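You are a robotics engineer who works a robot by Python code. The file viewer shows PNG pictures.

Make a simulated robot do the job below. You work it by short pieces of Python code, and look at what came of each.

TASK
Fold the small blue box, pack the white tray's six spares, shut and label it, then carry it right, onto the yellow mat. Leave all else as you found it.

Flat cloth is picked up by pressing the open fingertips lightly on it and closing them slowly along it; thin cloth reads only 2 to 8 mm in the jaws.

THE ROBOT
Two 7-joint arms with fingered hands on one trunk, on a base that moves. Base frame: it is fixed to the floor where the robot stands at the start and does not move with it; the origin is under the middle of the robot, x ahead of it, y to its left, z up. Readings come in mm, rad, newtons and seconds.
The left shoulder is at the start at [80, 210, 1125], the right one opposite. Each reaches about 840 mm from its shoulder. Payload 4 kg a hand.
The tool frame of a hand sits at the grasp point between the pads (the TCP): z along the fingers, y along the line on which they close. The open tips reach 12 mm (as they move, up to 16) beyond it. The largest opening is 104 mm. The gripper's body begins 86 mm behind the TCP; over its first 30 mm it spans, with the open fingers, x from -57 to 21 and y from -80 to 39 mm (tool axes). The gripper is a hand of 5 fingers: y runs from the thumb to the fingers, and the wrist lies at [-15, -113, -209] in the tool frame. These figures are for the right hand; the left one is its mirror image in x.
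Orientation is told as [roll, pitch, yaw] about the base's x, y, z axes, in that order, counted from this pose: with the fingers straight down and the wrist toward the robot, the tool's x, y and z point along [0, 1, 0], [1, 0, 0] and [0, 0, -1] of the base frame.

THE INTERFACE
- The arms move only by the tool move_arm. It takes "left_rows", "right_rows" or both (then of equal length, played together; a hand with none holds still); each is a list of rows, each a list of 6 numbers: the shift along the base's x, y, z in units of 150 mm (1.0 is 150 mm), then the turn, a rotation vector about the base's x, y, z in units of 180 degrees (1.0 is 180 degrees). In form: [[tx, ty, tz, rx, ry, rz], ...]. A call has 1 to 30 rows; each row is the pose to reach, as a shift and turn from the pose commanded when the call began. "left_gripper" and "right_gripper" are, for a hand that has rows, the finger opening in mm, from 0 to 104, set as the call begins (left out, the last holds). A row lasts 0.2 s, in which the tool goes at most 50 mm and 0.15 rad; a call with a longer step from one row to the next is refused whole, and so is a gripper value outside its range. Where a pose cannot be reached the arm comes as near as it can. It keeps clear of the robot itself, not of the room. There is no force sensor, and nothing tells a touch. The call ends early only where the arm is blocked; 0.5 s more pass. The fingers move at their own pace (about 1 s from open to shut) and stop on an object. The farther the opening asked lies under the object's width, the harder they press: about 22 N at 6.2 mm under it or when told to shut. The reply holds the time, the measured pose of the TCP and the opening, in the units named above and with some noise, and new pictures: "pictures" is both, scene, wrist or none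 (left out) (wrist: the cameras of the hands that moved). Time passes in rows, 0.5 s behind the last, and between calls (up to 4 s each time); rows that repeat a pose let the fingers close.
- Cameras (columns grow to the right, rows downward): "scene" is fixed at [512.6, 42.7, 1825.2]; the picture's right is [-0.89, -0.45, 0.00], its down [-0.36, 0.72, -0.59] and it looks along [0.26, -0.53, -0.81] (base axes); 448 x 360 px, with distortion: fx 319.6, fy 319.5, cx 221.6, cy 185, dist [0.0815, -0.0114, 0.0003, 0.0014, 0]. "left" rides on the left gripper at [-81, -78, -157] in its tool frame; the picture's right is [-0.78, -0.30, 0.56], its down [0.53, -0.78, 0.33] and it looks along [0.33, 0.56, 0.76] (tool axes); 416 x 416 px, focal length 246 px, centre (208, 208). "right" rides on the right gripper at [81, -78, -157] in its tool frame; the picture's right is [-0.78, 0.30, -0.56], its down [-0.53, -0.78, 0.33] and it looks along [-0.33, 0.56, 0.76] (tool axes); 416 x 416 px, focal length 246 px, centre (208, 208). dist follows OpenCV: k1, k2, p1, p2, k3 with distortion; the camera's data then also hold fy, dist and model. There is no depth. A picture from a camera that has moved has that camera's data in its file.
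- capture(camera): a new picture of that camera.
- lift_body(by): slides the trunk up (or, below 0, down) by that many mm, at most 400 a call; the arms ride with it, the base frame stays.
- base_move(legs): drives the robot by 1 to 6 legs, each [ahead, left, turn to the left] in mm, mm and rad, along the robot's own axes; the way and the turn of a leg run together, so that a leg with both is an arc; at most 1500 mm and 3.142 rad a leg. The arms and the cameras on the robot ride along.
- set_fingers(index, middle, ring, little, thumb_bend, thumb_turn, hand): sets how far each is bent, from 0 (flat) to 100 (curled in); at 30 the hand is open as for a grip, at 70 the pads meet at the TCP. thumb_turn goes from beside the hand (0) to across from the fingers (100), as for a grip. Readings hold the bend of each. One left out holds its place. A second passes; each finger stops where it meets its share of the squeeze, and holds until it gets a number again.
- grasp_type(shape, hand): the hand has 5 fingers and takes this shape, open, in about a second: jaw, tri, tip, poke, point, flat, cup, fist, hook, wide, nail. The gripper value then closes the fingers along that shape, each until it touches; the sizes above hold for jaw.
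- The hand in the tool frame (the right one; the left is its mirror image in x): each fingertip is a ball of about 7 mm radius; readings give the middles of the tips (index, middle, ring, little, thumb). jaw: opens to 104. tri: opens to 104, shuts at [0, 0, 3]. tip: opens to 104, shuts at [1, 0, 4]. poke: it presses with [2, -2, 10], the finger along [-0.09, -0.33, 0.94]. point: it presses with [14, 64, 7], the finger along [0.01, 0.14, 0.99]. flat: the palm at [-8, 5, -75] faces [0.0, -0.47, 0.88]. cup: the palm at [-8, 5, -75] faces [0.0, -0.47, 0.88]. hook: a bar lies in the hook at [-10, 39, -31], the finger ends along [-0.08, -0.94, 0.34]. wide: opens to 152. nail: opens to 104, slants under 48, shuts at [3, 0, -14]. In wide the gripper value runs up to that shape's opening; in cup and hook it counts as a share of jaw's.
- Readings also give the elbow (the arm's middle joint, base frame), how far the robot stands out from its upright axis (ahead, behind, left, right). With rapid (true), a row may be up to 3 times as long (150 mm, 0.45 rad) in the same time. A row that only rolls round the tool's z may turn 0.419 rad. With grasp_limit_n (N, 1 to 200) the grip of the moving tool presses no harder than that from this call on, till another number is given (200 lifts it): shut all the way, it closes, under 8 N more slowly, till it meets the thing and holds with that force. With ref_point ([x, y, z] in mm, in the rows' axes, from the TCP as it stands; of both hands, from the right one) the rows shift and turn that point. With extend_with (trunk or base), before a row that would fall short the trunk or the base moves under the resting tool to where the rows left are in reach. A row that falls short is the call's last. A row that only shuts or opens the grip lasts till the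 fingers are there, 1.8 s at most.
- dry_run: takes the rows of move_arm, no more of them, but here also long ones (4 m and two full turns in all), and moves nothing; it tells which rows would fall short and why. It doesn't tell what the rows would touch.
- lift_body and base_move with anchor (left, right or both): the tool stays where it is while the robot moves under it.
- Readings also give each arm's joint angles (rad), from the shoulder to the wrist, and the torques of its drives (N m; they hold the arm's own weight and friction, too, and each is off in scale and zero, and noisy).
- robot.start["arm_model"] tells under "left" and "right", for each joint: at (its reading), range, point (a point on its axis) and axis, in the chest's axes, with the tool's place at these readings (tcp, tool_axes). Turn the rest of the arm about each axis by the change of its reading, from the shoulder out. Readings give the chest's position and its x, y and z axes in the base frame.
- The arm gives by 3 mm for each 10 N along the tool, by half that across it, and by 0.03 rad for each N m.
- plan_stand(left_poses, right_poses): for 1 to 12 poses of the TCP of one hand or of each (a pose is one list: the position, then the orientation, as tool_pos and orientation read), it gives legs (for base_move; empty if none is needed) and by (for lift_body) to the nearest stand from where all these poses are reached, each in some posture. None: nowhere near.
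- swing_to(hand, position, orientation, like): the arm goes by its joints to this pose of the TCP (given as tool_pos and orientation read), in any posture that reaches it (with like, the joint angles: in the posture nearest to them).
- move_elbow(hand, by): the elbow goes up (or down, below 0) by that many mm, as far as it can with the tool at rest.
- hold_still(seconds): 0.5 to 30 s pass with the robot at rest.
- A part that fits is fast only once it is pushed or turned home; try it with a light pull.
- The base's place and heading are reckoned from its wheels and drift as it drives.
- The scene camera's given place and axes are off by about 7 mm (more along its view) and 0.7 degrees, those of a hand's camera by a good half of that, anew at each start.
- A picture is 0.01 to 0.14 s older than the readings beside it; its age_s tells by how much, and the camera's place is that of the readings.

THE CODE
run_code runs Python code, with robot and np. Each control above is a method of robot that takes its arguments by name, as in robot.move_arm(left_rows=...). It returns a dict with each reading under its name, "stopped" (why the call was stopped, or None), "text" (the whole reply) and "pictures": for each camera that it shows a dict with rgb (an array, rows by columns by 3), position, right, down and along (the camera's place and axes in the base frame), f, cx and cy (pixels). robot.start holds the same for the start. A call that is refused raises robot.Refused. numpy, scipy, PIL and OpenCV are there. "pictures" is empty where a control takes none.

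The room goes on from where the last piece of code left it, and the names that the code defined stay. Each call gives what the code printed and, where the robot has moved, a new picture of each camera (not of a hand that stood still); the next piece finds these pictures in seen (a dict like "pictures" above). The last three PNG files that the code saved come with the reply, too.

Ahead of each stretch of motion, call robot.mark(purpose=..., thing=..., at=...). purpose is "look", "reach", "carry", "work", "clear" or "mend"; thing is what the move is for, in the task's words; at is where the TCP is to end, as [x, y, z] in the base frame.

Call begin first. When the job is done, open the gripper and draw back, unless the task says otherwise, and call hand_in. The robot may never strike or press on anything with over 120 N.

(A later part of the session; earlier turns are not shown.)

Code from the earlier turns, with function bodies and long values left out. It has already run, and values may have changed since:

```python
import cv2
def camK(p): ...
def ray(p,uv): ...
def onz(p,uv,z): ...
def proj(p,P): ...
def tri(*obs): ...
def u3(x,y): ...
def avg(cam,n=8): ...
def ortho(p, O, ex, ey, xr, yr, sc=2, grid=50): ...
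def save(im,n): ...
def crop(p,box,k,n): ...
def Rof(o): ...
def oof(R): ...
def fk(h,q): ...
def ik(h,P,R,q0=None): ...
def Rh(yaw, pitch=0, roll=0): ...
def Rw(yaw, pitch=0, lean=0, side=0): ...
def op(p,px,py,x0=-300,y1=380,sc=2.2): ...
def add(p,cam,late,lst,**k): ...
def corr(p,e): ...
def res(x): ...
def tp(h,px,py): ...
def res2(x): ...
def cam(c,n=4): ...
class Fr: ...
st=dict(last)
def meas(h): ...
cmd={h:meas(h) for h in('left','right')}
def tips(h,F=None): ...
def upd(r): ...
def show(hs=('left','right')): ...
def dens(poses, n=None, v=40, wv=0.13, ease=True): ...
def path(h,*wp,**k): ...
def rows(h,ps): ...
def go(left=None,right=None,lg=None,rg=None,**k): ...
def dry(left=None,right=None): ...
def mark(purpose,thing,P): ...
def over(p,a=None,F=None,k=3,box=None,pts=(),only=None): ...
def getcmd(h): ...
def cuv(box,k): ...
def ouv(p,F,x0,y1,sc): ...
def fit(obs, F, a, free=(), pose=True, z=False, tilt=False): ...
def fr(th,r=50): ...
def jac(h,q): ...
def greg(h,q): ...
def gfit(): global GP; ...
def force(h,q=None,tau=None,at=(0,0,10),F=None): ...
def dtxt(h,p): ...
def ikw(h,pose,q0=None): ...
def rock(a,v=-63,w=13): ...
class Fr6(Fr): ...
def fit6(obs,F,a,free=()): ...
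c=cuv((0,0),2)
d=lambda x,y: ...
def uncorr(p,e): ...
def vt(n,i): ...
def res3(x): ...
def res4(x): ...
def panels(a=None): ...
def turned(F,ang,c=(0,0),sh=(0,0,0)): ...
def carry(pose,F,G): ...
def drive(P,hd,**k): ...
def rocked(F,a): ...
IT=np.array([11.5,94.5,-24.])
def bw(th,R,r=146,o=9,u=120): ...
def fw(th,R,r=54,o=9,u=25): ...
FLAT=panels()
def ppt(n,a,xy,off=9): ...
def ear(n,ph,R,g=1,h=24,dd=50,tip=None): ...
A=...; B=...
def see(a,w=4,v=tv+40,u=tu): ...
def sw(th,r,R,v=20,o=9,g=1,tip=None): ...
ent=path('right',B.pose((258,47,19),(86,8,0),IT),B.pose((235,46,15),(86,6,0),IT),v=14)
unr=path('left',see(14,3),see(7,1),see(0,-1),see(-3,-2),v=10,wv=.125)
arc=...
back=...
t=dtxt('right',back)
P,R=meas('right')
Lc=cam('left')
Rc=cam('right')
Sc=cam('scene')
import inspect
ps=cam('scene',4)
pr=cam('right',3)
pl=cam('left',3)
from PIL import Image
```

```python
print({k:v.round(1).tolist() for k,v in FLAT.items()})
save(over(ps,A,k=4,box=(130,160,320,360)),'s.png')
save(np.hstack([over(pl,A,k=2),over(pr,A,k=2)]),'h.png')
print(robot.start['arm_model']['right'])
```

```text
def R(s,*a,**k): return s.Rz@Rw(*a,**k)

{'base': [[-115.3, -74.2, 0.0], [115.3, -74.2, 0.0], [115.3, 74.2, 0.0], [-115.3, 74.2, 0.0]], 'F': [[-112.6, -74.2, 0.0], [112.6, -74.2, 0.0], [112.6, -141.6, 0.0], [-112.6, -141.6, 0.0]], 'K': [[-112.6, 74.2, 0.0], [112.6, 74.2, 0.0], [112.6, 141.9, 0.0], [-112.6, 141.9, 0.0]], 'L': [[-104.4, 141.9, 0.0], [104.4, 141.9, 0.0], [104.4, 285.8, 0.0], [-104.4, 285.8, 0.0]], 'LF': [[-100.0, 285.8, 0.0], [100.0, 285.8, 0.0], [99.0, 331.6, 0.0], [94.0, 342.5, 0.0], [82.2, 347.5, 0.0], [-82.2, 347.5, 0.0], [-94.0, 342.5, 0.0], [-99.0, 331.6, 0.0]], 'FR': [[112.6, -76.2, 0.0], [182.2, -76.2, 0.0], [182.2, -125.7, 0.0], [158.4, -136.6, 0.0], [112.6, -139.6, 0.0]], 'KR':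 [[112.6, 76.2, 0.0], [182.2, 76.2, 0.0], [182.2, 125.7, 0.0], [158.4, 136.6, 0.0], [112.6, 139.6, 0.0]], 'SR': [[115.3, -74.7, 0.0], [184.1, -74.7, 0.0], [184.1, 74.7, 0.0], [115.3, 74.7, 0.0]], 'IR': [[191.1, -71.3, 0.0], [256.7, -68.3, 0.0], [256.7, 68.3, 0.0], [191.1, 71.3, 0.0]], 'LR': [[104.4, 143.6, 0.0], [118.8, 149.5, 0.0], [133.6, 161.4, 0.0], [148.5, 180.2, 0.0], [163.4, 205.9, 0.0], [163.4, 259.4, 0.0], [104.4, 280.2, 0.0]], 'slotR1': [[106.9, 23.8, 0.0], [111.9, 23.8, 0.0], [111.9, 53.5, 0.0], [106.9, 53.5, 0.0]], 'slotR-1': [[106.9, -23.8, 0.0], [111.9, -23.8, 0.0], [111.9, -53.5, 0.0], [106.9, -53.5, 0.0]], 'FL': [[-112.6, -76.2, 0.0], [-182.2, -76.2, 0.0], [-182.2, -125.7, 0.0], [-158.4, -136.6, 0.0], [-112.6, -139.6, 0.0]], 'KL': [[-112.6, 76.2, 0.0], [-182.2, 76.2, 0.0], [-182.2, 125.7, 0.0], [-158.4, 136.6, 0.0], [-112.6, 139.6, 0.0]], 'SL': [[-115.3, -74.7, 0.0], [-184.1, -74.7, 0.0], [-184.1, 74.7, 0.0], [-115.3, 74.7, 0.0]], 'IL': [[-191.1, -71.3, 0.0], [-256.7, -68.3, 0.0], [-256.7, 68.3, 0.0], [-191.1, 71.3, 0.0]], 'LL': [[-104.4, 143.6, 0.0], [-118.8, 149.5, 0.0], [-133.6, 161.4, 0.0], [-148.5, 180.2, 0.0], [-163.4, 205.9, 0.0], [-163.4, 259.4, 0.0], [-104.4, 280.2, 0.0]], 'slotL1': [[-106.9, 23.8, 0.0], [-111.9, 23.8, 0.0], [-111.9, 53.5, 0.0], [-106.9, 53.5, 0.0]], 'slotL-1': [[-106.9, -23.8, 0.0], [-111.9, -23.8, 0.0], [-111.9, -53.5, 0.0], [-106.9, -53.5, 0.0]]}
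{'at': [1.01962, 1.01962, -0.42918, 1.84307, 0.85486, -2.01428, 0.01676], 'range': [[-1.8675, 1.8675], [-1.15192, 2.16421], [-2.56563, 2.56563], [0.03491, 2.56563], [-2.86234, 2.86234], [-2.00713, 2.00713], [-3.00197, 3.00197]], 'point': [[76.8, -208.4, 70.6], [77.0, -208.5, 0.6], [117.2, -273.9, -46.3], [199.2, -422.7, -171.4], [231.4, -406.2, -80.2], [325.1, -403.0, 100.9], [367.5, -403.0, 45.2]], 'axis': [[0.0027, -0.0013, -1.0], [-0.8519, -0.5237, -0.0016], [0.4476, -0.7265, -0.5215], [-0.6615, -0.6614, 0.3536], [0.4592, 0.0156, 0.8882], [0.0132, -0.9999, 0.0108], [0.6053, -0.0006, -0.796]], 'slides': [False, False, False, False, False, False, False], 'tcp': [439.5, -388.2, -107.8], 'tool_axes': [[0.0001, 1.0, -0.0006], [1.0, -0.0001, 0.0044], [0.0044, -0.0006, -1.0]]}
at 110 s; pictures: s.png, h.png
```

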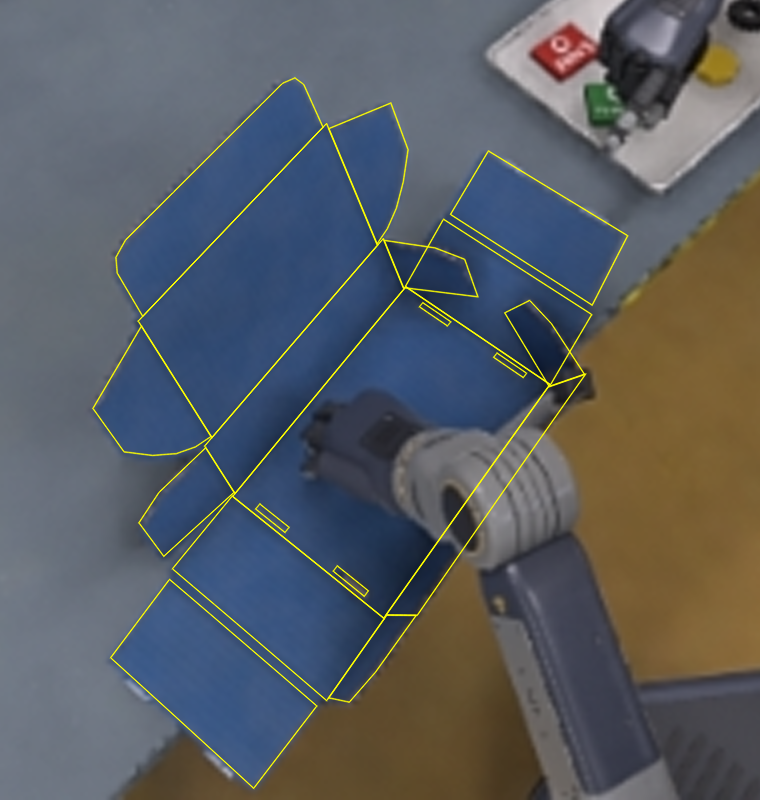

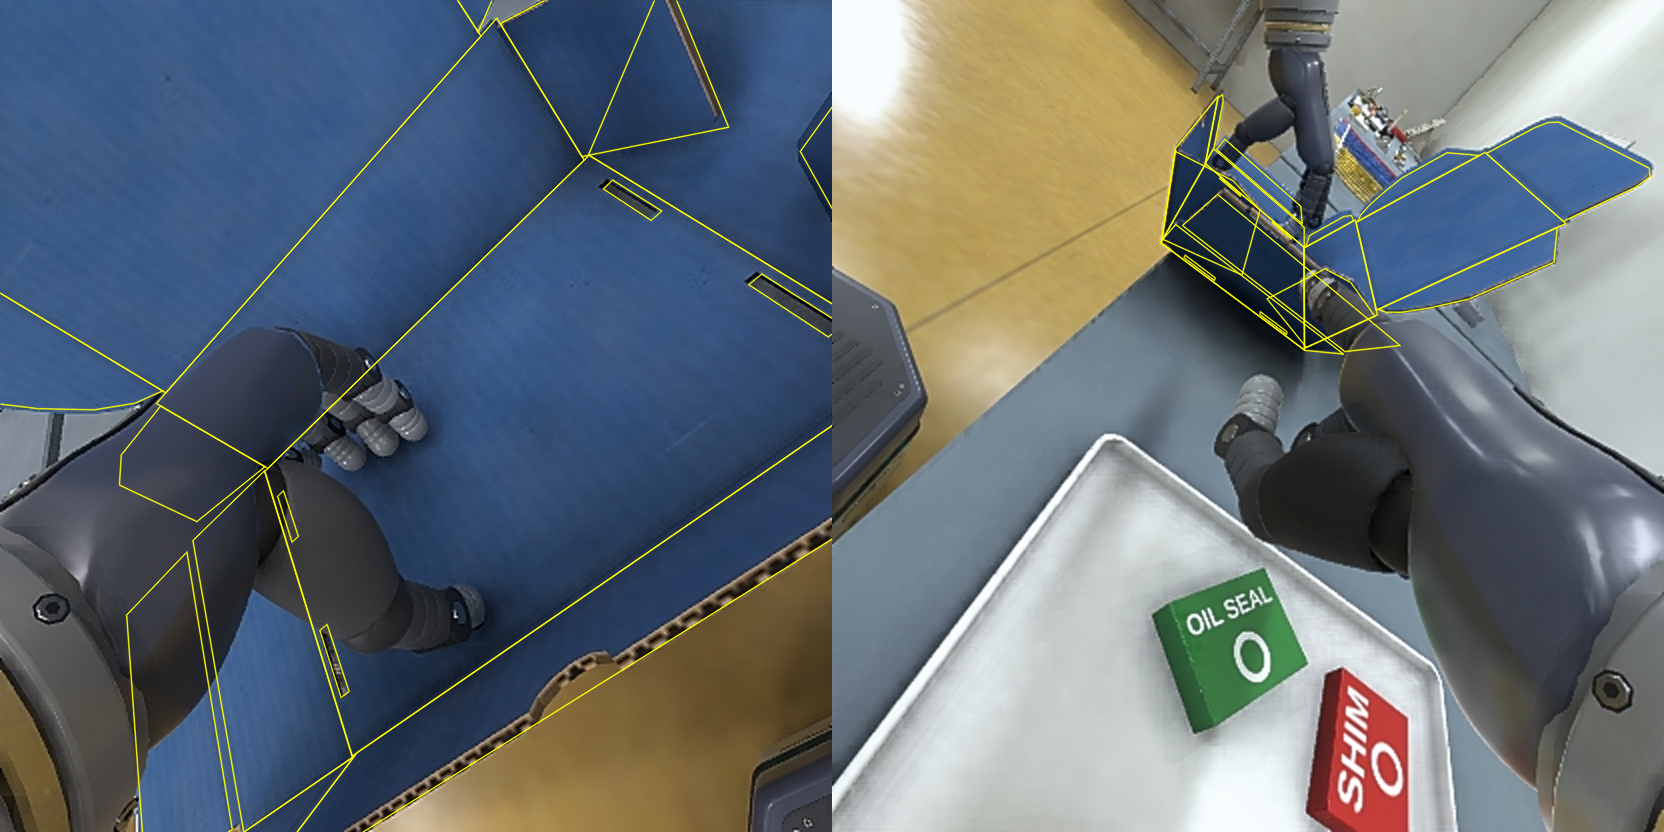

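```python
FT=np.array([0,36,4.])
def rollp(u,w,pt,g=1,v=-10,ft=FT,yaw=90): return B.pose((g*u,v,w),(g*yaw,pt,0),ft)
P0,R0=cmd['right']
pre=(P0+B.P(-22,0,22)-B.O,R0)
W=[(256,74,-30),(206,87,-35),(162,110,-42),(122,117,-48),(98,113,-52),(78,104,-47),(63,83,-29)]
pp=dens([pre]+[rollp(*w) for w in W],v=28,wv=.11)
print(len(pp),dtxt('right',[pre]+pp))
for p_ in pp: print(B.loc(p_[0]+p_[1]@FT).round(0),B.loc(p_[0]+p_[1]@[0,-36,3]).round(0),B.loc(p_[0]+p_[1]@[-15,-113,-209]).round(0))
print(robot.dry_run(right_rows=rows('right',[pre]+pp))['text'])
```

```text
12 every row is in reach
[280.  -7.  73.] [346.  -8.  45.] [503.   5. 207.]
[255. -10.  74.] [318. -10.  39.] [491.   5. 184.]
[229. -11.  79.] [291. -11.  41.] [470.   4. 178.]
[203. -10.  88.] [263. -10.  47.] [448.   5. 175.]
[180. -10. 102.] [236. -10.  57.] [430.   5. 173.]
[155. -10. 112.] [209. -10.  63.] [410.   5. 166.]
[129. -10. 116.] [179. -10.  64.] [387.   5. 153.]
[104. -10. 115.] [150. -10.  59.] [363.   5. 133.]
[ 79. -10. 105.] [128. -10.  52.] [336.   5. 139.]
[ 71. -10.  96.] [126. -10.  49.] [323.   5. 158.]
[ 66. -10.  89.] [125. -10.  48.] [310.   5. 177.]
[ 63. -10.  83.] [126. -10.  49.] [297.   5. 197.]
every row is in reach
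right fingertips at the last pose, as now bent (base frame): [[636.0, -337.0, 963.0], [637.0, -446.0, 937.0], [651.0, -454.0, 941.0], [662.0, -458.0, 943.0], [619.0, -394.0, 929.0]]
at 110 s; pictures: scene
```

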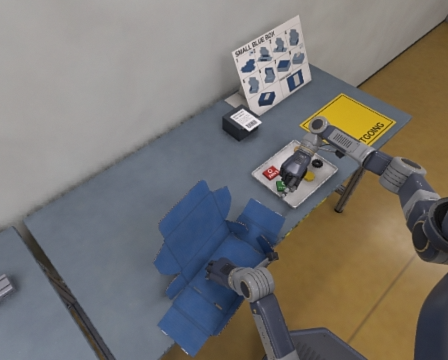

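```python
mark('reach','right side wall of the small blue box',rollp(*W[0])[0])
go(right=path('right',pre))
upd(robot.grasp_type(shape='jaw',hand='right'))
pp=path('right',*[rollp(*w) for w in W],v=22,wv=.10)
mark('work','right side wall of the small blue box',pp[-1][0])
go(right=pp,rg=58)
show(); print(force('right'),force('left'))
ps=cam('scene',4); pr=cam('right',3); pl=cam('left',3)
crop(ps,(150,170,310,330),5,'s.png')
def hands(n='h.png',k=2):
    save(np.hstack([cv2.resize(p['rgb'],None,fx=k,fy=k,interpolation=cv2.INTER_CUBIC) for p in (pl,pr)]),n)
hands()
```

```text
t 114.9 stopped None
left tcp [-33.7 -15.7  15.1] err [ 2.   1.7 18.3] rot [-0.3 -2.6  0.5] gap 66.4 bend [44.0, 44.0, 45.0, 44.0, 45.0, 99.0]
  tips [[-21.7, 22.7, 10.2], [-37.9, 24.9, 10.8], [-54.7, 28.6, 14.8], [-69.6, 32.5, 27.5], [-40.1, -56.0, 12.3]]
  q [-0.333, 0.213, -0.178, 1.791, -0.201, -1.41, 0.358] tau [0.18, -2.34, -0.2, -4.06, 0.8, -2.03, -0.18]
right tcp [97.1 -9.8 73.5] err [0.7 0.2 4.5] rot [ 0.7 -0.2 -0.2] gap 58.8 bend [48.0, 48.0, 47.0, 48.0, 47.0, 100.0]
  tips [[63.9, -15.8, 88.7], [65.1, 1.2, 88.1], [64.4, 17.1, 91.6], [70.4, 33.6, 102.7], [127.9, -9.3, 52.6]]
  q [0.902, 0.89, -1.347, 1.306, 2.004, -1.292, -1.443] tau [-0.96, 8.55, 1.08, 1.18, -0.3, 0.03, -0.01]
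[-0.9  0.4 -9. ] [ -0.2  -2.9 -22.2]
at 115 s; pictures: scene, right, s.png, h.png
```

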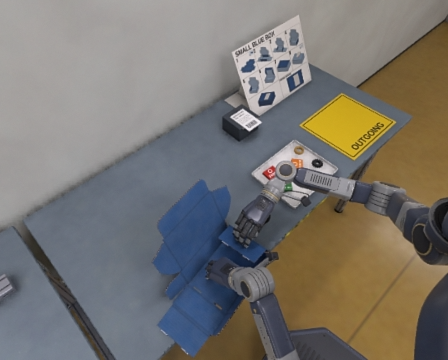

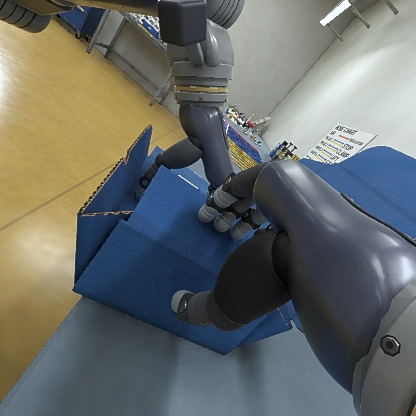

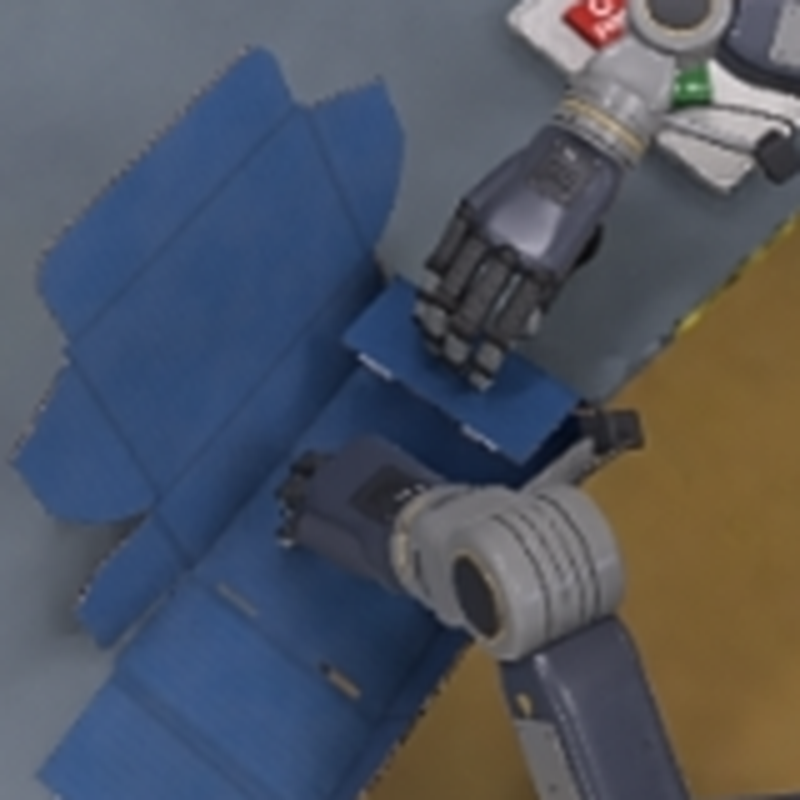

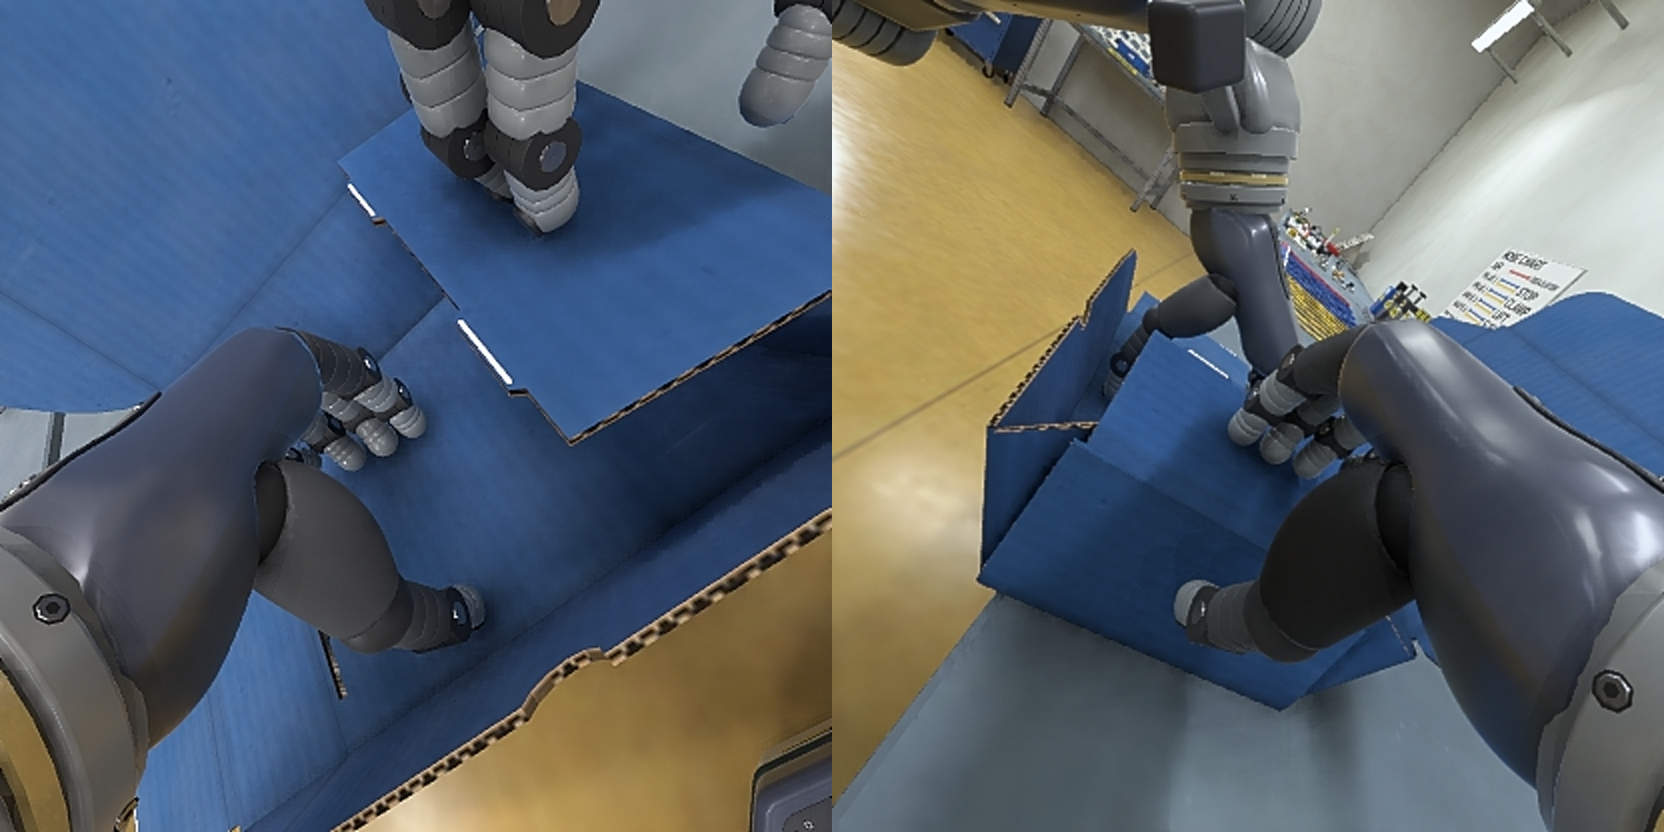

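```python
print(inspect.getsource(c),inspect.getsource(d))
obs=[(pl,'IR',1,c(570,443)),(pl,'IR',2,c(338,161)),(pr,'SR',1,d(1073,440)),(pr,'F',2,d(988,428)),(pr,'IR',1,d(1153,333)),(pr,'FR',(0,4),d(984,520)),(pr,'FR',(3,4),d(1090,426))]
_,A2=fit(obs,B,{**A,'SR':90,'IR':88,'FR':95,'KR':95},free=('SR','IR','F','FR'),pose=False)
save(np.hstack([over(pl,A2,k=2),over(pr,A2,k=2)]),'h.png')
save(over(ps,A2,k=4,box=(130,160,320,360)),'s.png')
```

```text
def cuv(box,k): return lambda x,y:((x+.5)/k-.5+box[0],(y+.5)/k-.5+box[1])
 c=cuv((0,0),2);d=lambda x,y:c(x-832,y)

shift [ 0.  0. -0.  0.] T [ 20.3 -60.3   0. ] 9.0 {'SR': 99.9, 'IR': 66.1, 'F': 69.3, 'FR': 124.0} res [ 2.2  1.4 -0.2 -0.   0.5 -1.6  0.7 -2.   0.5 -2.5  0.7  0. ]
at 115 s; pictures: h.png, s.png
```

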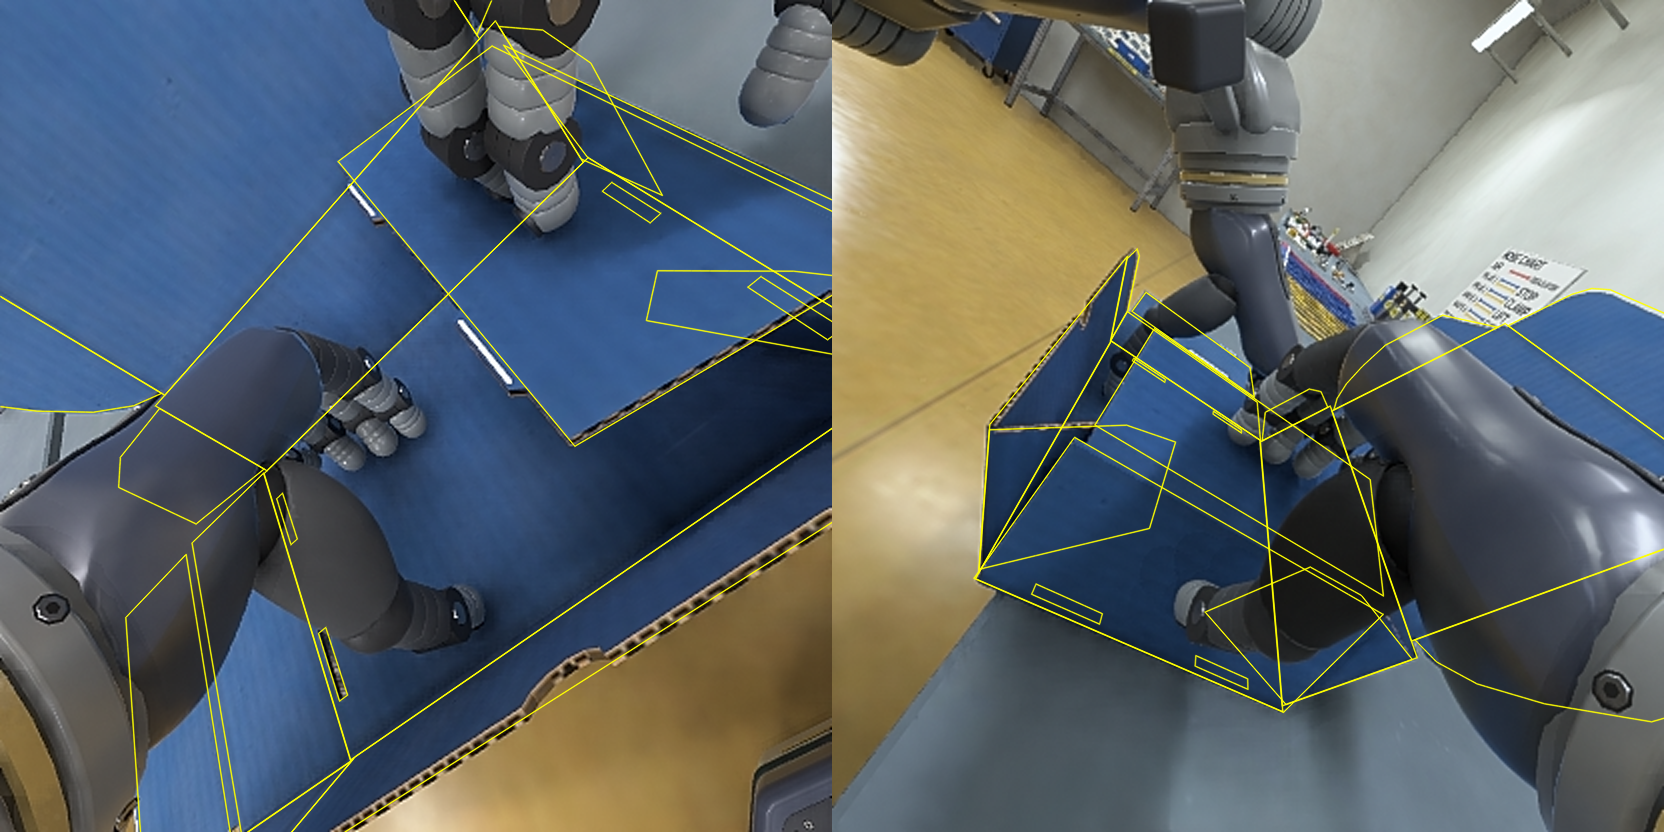

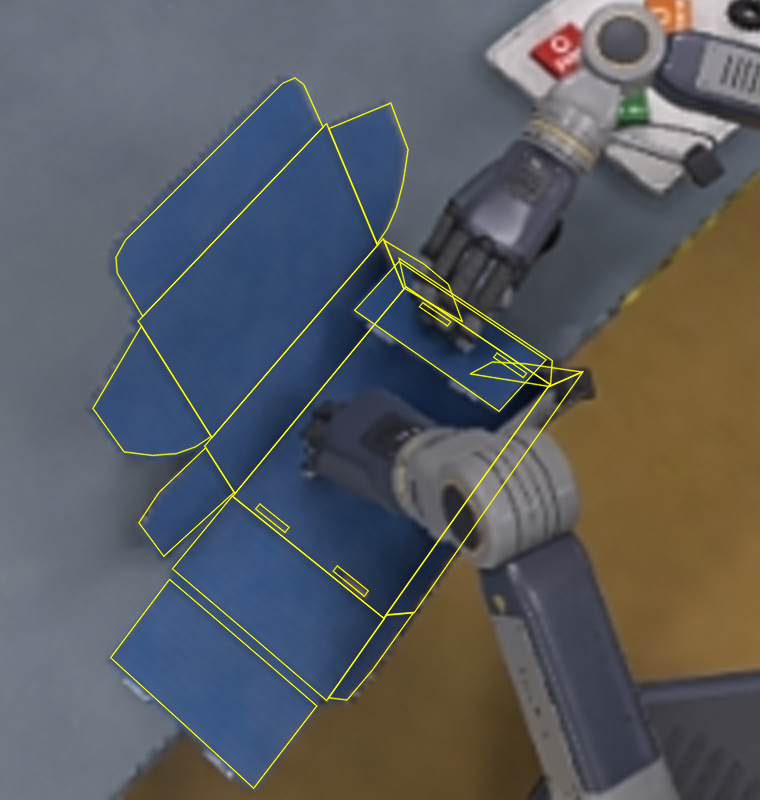

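```python
pl=cam('left',10);pr=cam('right',10);ps=cam('scene',8)
def gam(p,box,k,g=.55):
    im=p['rgb'][box[1]:box[3],box[0]:box[2]].astype(float)/255
    return cv2.resize((im**g*255).astype(np.uint8),None,fx=k,fy=k,interpolation=cv2.INTER_CUBIC)
save(gam(pl,(216,100,416,300),5,.45),'a.png')
save(gam(pr,(60,150,180,310),7,.6),'b.png')
save(gam(ps,(205,210,290,280),11,.6),'c.png')
```

```text
at 115 s; pictures: a.png, b.png, c.png
```

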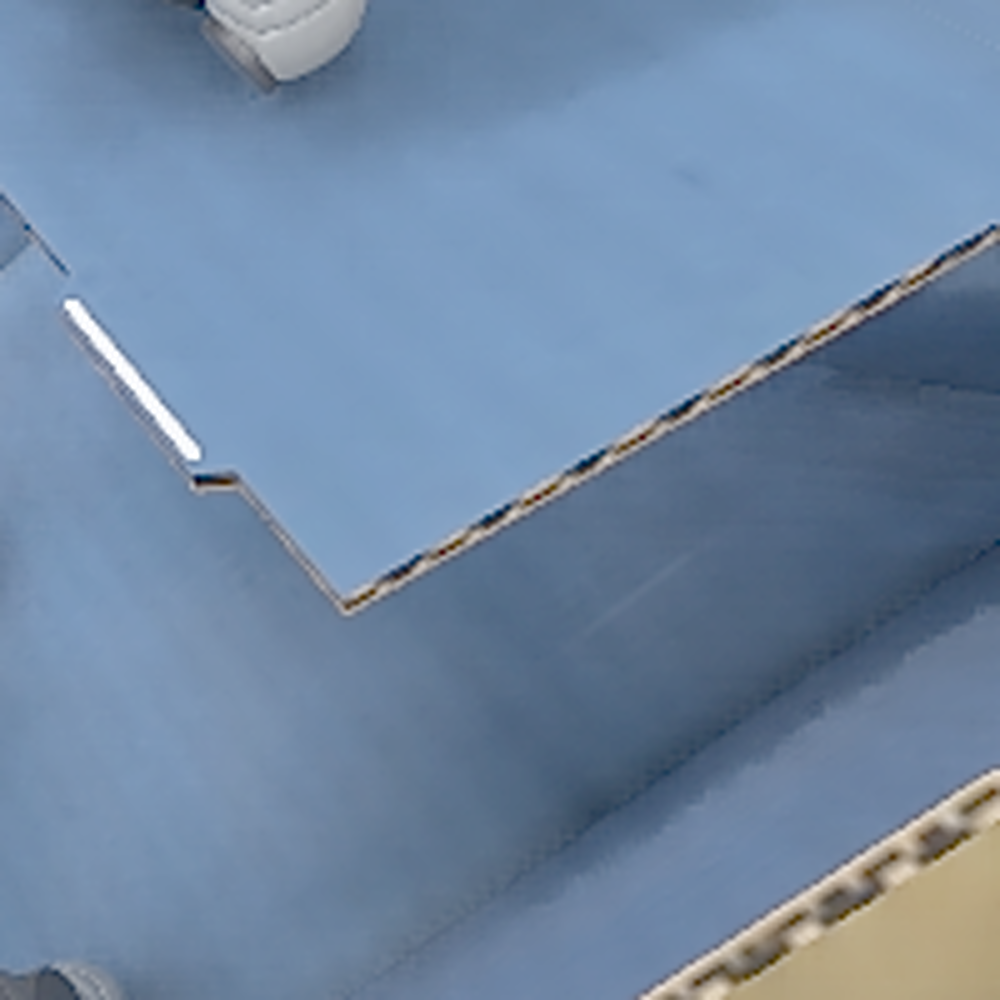

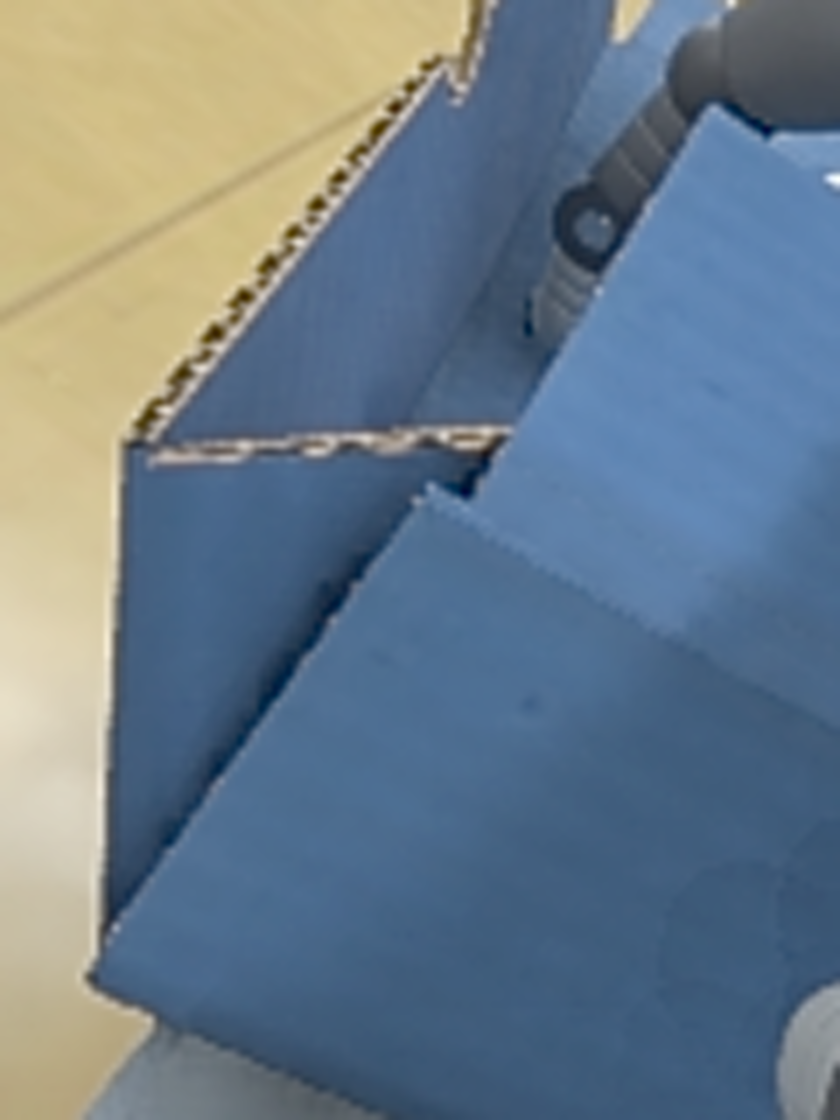

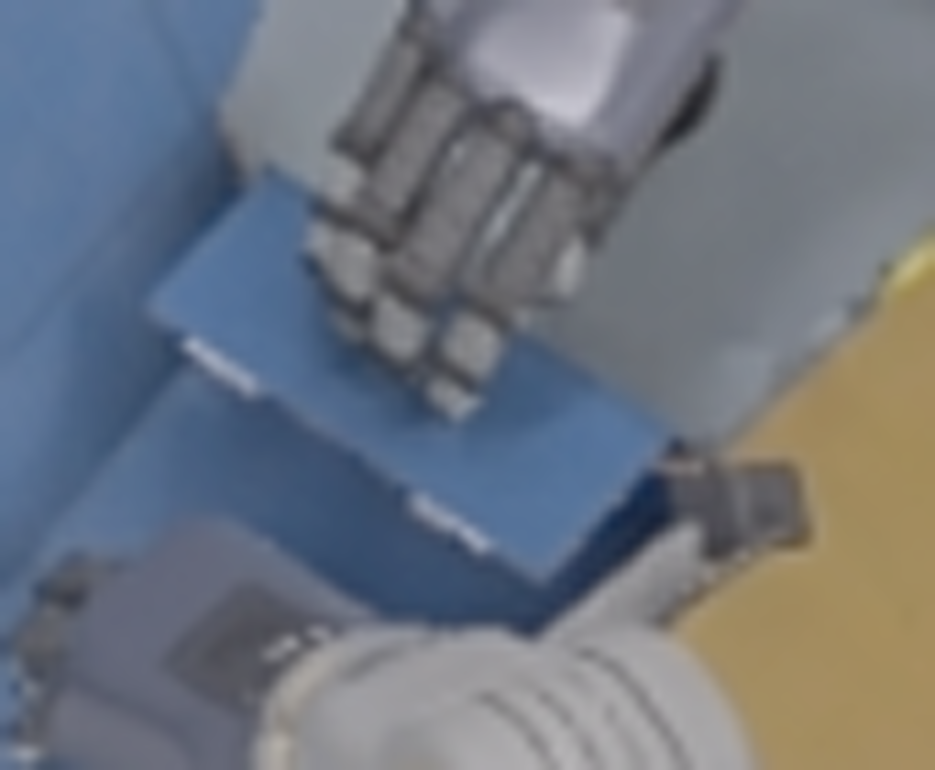

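```python
pp=path('right',rollp(78,84,-33),rollp(79.5,80,-35),v=8)
mark('work','right side wall of the small blue box',pp[-1][0])
go(right=pp)
show(['right']); print(force('right'),force('left'))
pl=cam('left',6);pr=cam('right',6);ps=cam('scene',4)
hands()
save(gam(pr,(50,140,190,310),6,.6),'b.png')
```

```text
t 116.0 stopped None
right tcp [111.  -10.4  67.7] err [-0.3 -0.4  5.1] rot [ 0.5 -0.2  0.1] gap 60.3 bend [48.0, 44.0, 47.0, 48.0, 47.0, 100.0]
  tips [[79.5, -16.6, 86.2], [75.1, 0.2, 86.8], [80.2, 16.3, 89.0], [87.1, 32.8, 99.5], [139.5, -9.8, 43.8]]
  q [0.925, 0.846, -1.328, 1.213, 2.087, -1.36, -1.573] tau [-0.03, 10.57, 1.83, 0.38, -0.89, 0.0, 0.03]
[ 3.3  0.4 -9. ] [ -0.9  -1.8 -21.4]
at 116 s; pictures: scene, right, h.png, b.png
```

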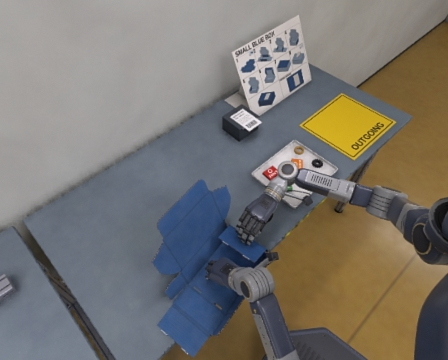

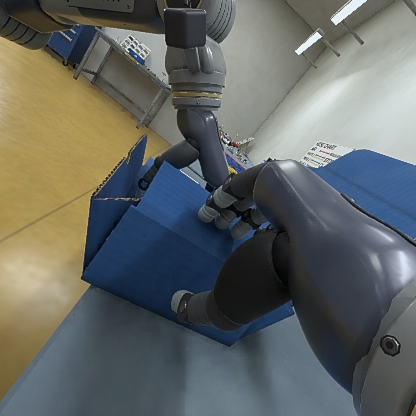

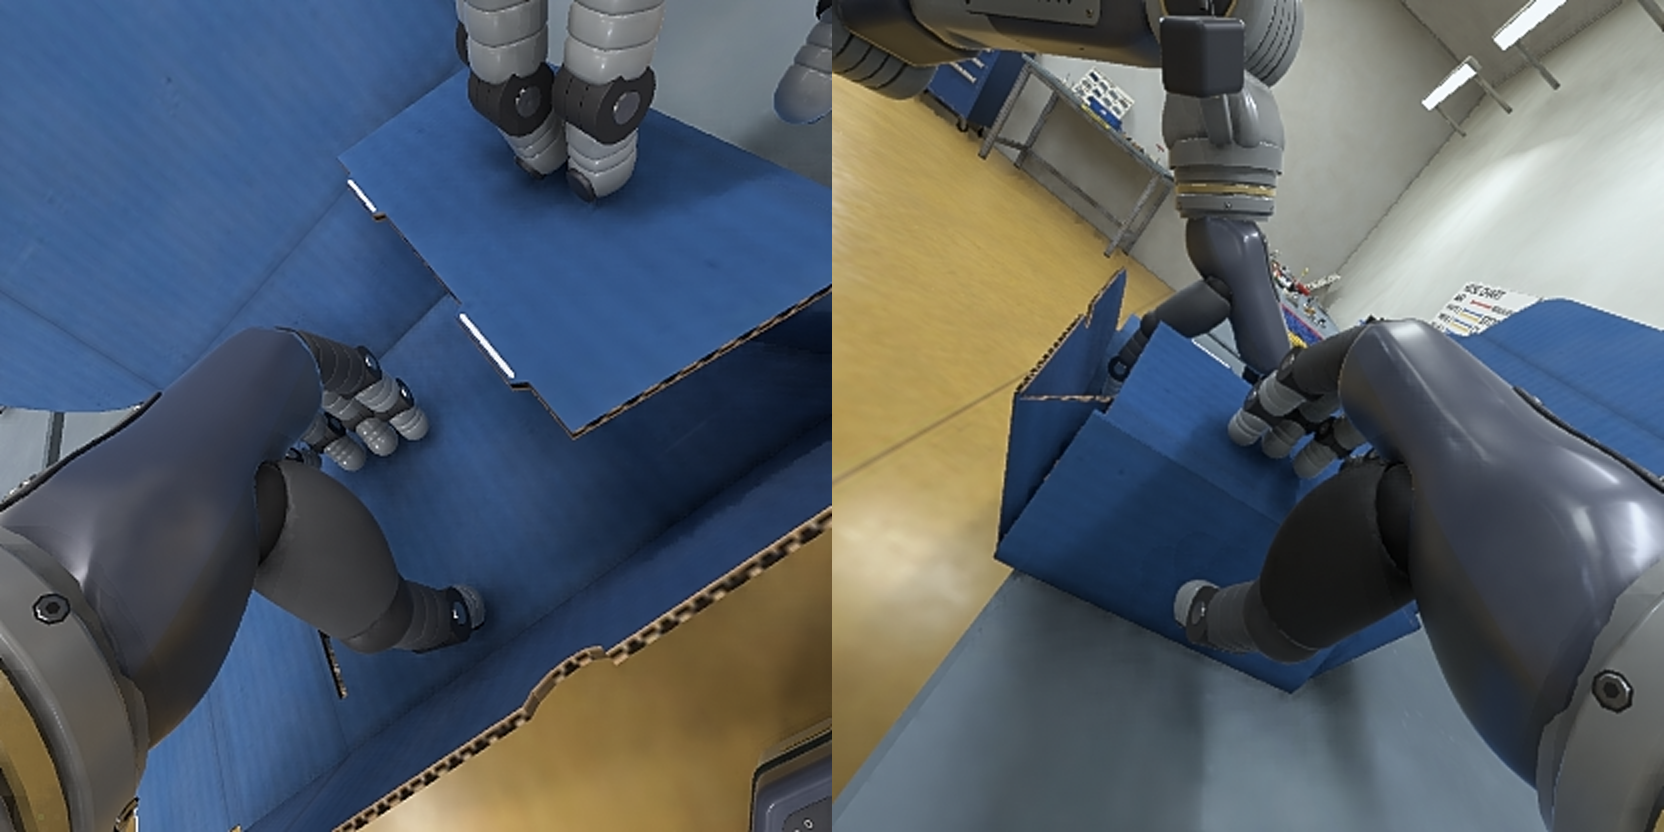

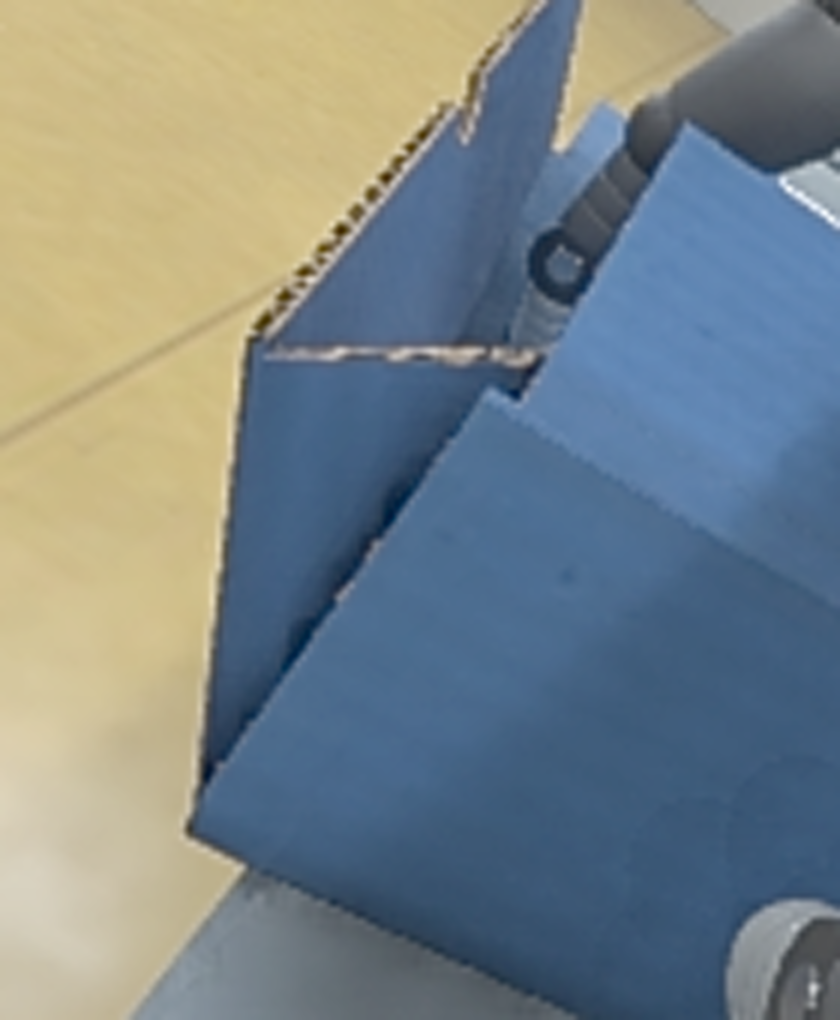

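```python
pp=path('right',rollp(82,90,-37),rollp(93,90,-42),v=7)
mark('mend','right side wall of the small blue box',pp[-1][0])
go(right=pp)
show(['right']); print(force('right'),force('left'))
pl=cam('left',6);pr=cam('right',6);ps=cam('scene',4)
hands()
save(gam(pr,(50,130,190,300),6,.6),'b.png')
```

```text
t 117.1 stopped None
right tcp [123.2 -11.3  71.3] err [ 0.8 -1.3  2.4] rot [0.1 0.1 0.1] gap 57.0 bend [47.0, 51.0, 47.0, 48.0, 47.0, 100.0]
  tips [[92.9, -17.8, 93.9], [96.7, -0.2, 89.6], [95.0, 15.5, 95.9], [103.1, 32.1, 105.4], [148.8, -10.8, 44.3]]
  q [0.932, 0.808, -1.276, 1.129, 2.159, -1.452, -1.653] tau [-0.13, 10.58, 3.88, 2.05, 1.6, -0.27, 0.03]
[2.2 0.2 0.5] [  0.7   1.6 -24.7]
at 117 s; pictures: scene, right, h.png, b.png
```

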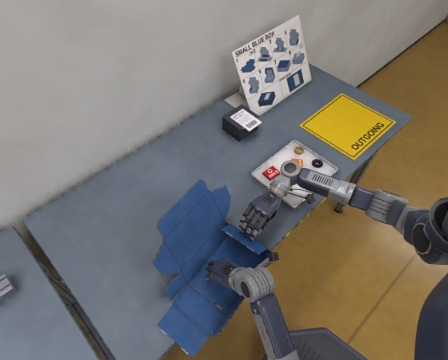

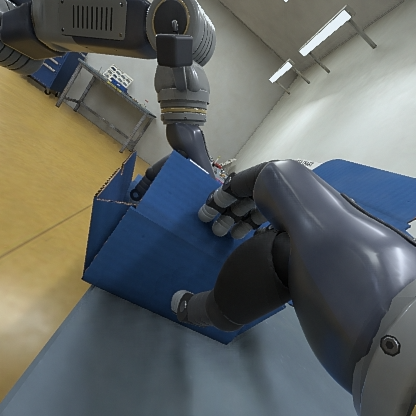

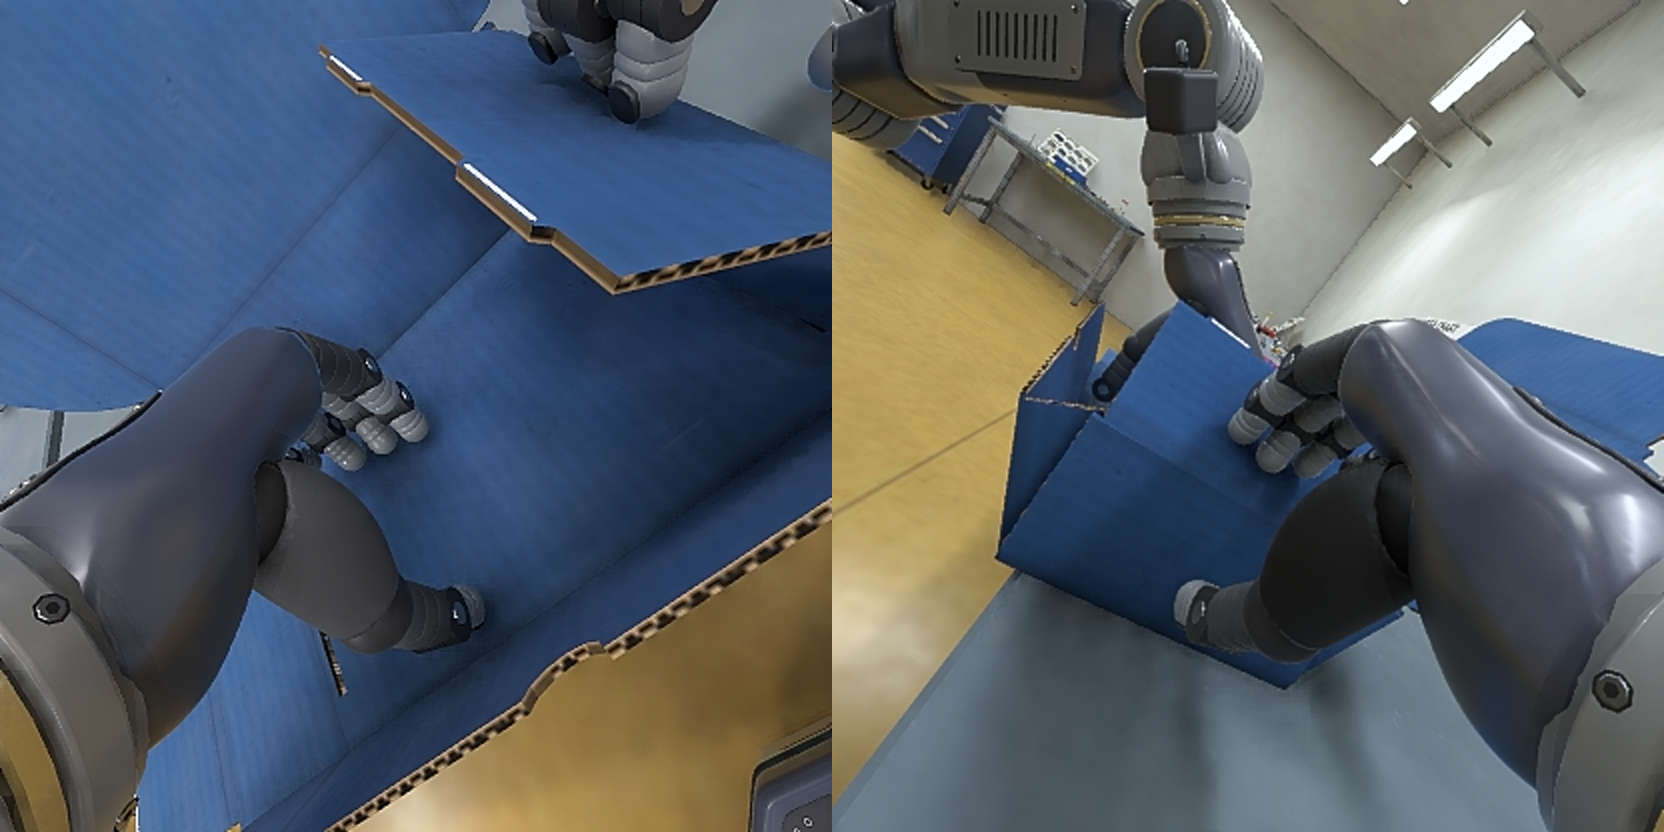

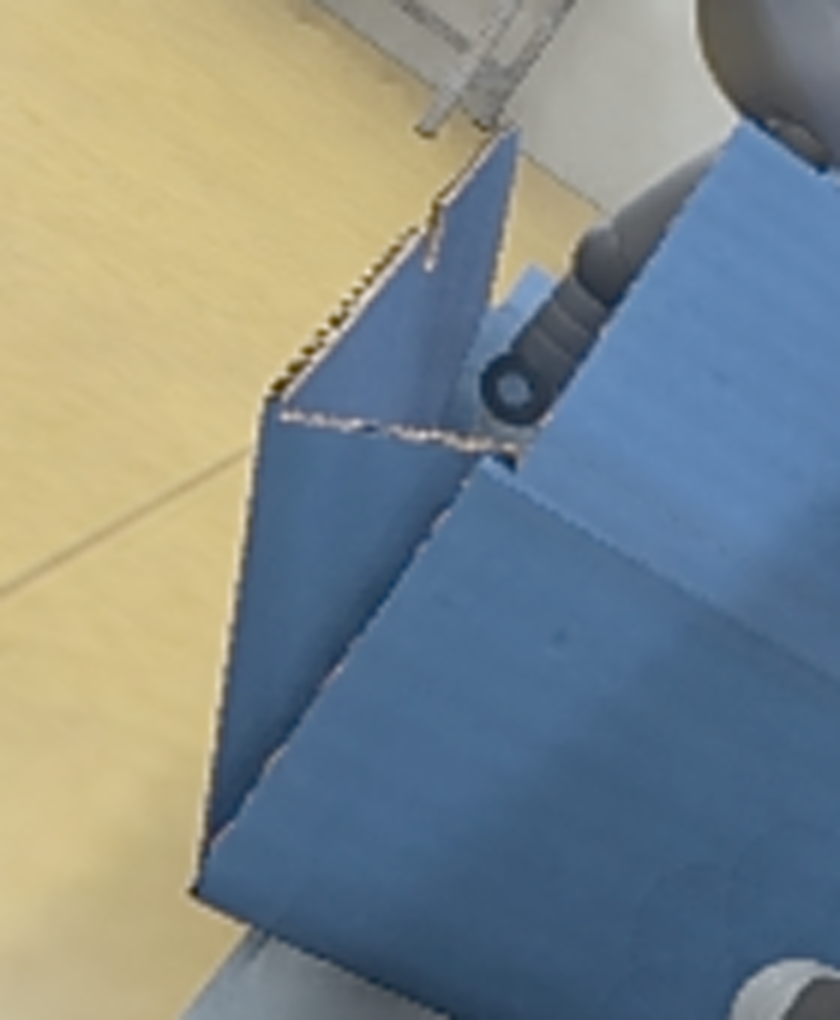

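```python
e=cuv((50,130),6)
obs=[(pl,'IR',1,c(620,280)),(pl,'IR',2,c(321,43)),(pr,'SR',1,e(485,458)),(pr,'SR',0,e(198,888)),(pr,'F',2,e(275,398)),(pr,'IR',1,e(742,122)),(pr,'FR',(3,4),e(500,446)),(pl,'FR',(0,1),c(820,326)),(pr,'SR',3,d(1285,688)),(pl,'base',3,c(265,470))][:-1]
B2,A2=fit(obs,B,{**A2},free=('SR','IR','F','FR'),pose=False)
B3,A3=fit(obs,B,{**A2},free=('SR','IR','F','FR'),pose=True)
save(np.hstack([over(pl,A2,k=2),over(pr,A2,k=2)]),'h.png')
save(over(ps,A2,k=4,box=(130,160,320,360)),'s.png')
```

```text
shift [-0.  0.  0.  0.] T [ 20.3 -60.3   0. ] 9.0 {'SR': 98.5, 'IR': 39.4, 'F': 68.9, 'FR': 111.7} res [ 2.7  3.  -2.4 -2.1  0.  -0.7 -2.   0.5 -0.4  0.7  0.4 -2.   0.6  0.2  0.4  0.8]
shift [-1.7  1.6 -0.  -0.1] T [ 18.3 -59.    0. ] 8.9 {'SR': 95.5, 'IR': 44.5, 'F': 67.6, 'FR': 108.3} res [ 1.   1.7 -0.9 -1.7  1.7  0.6  0.4 -0.2 -0.2  0.4  1.   0.1  0.3  0.1  1.1 -0.1]
at 117 s; pictures: h.png, s.png
```

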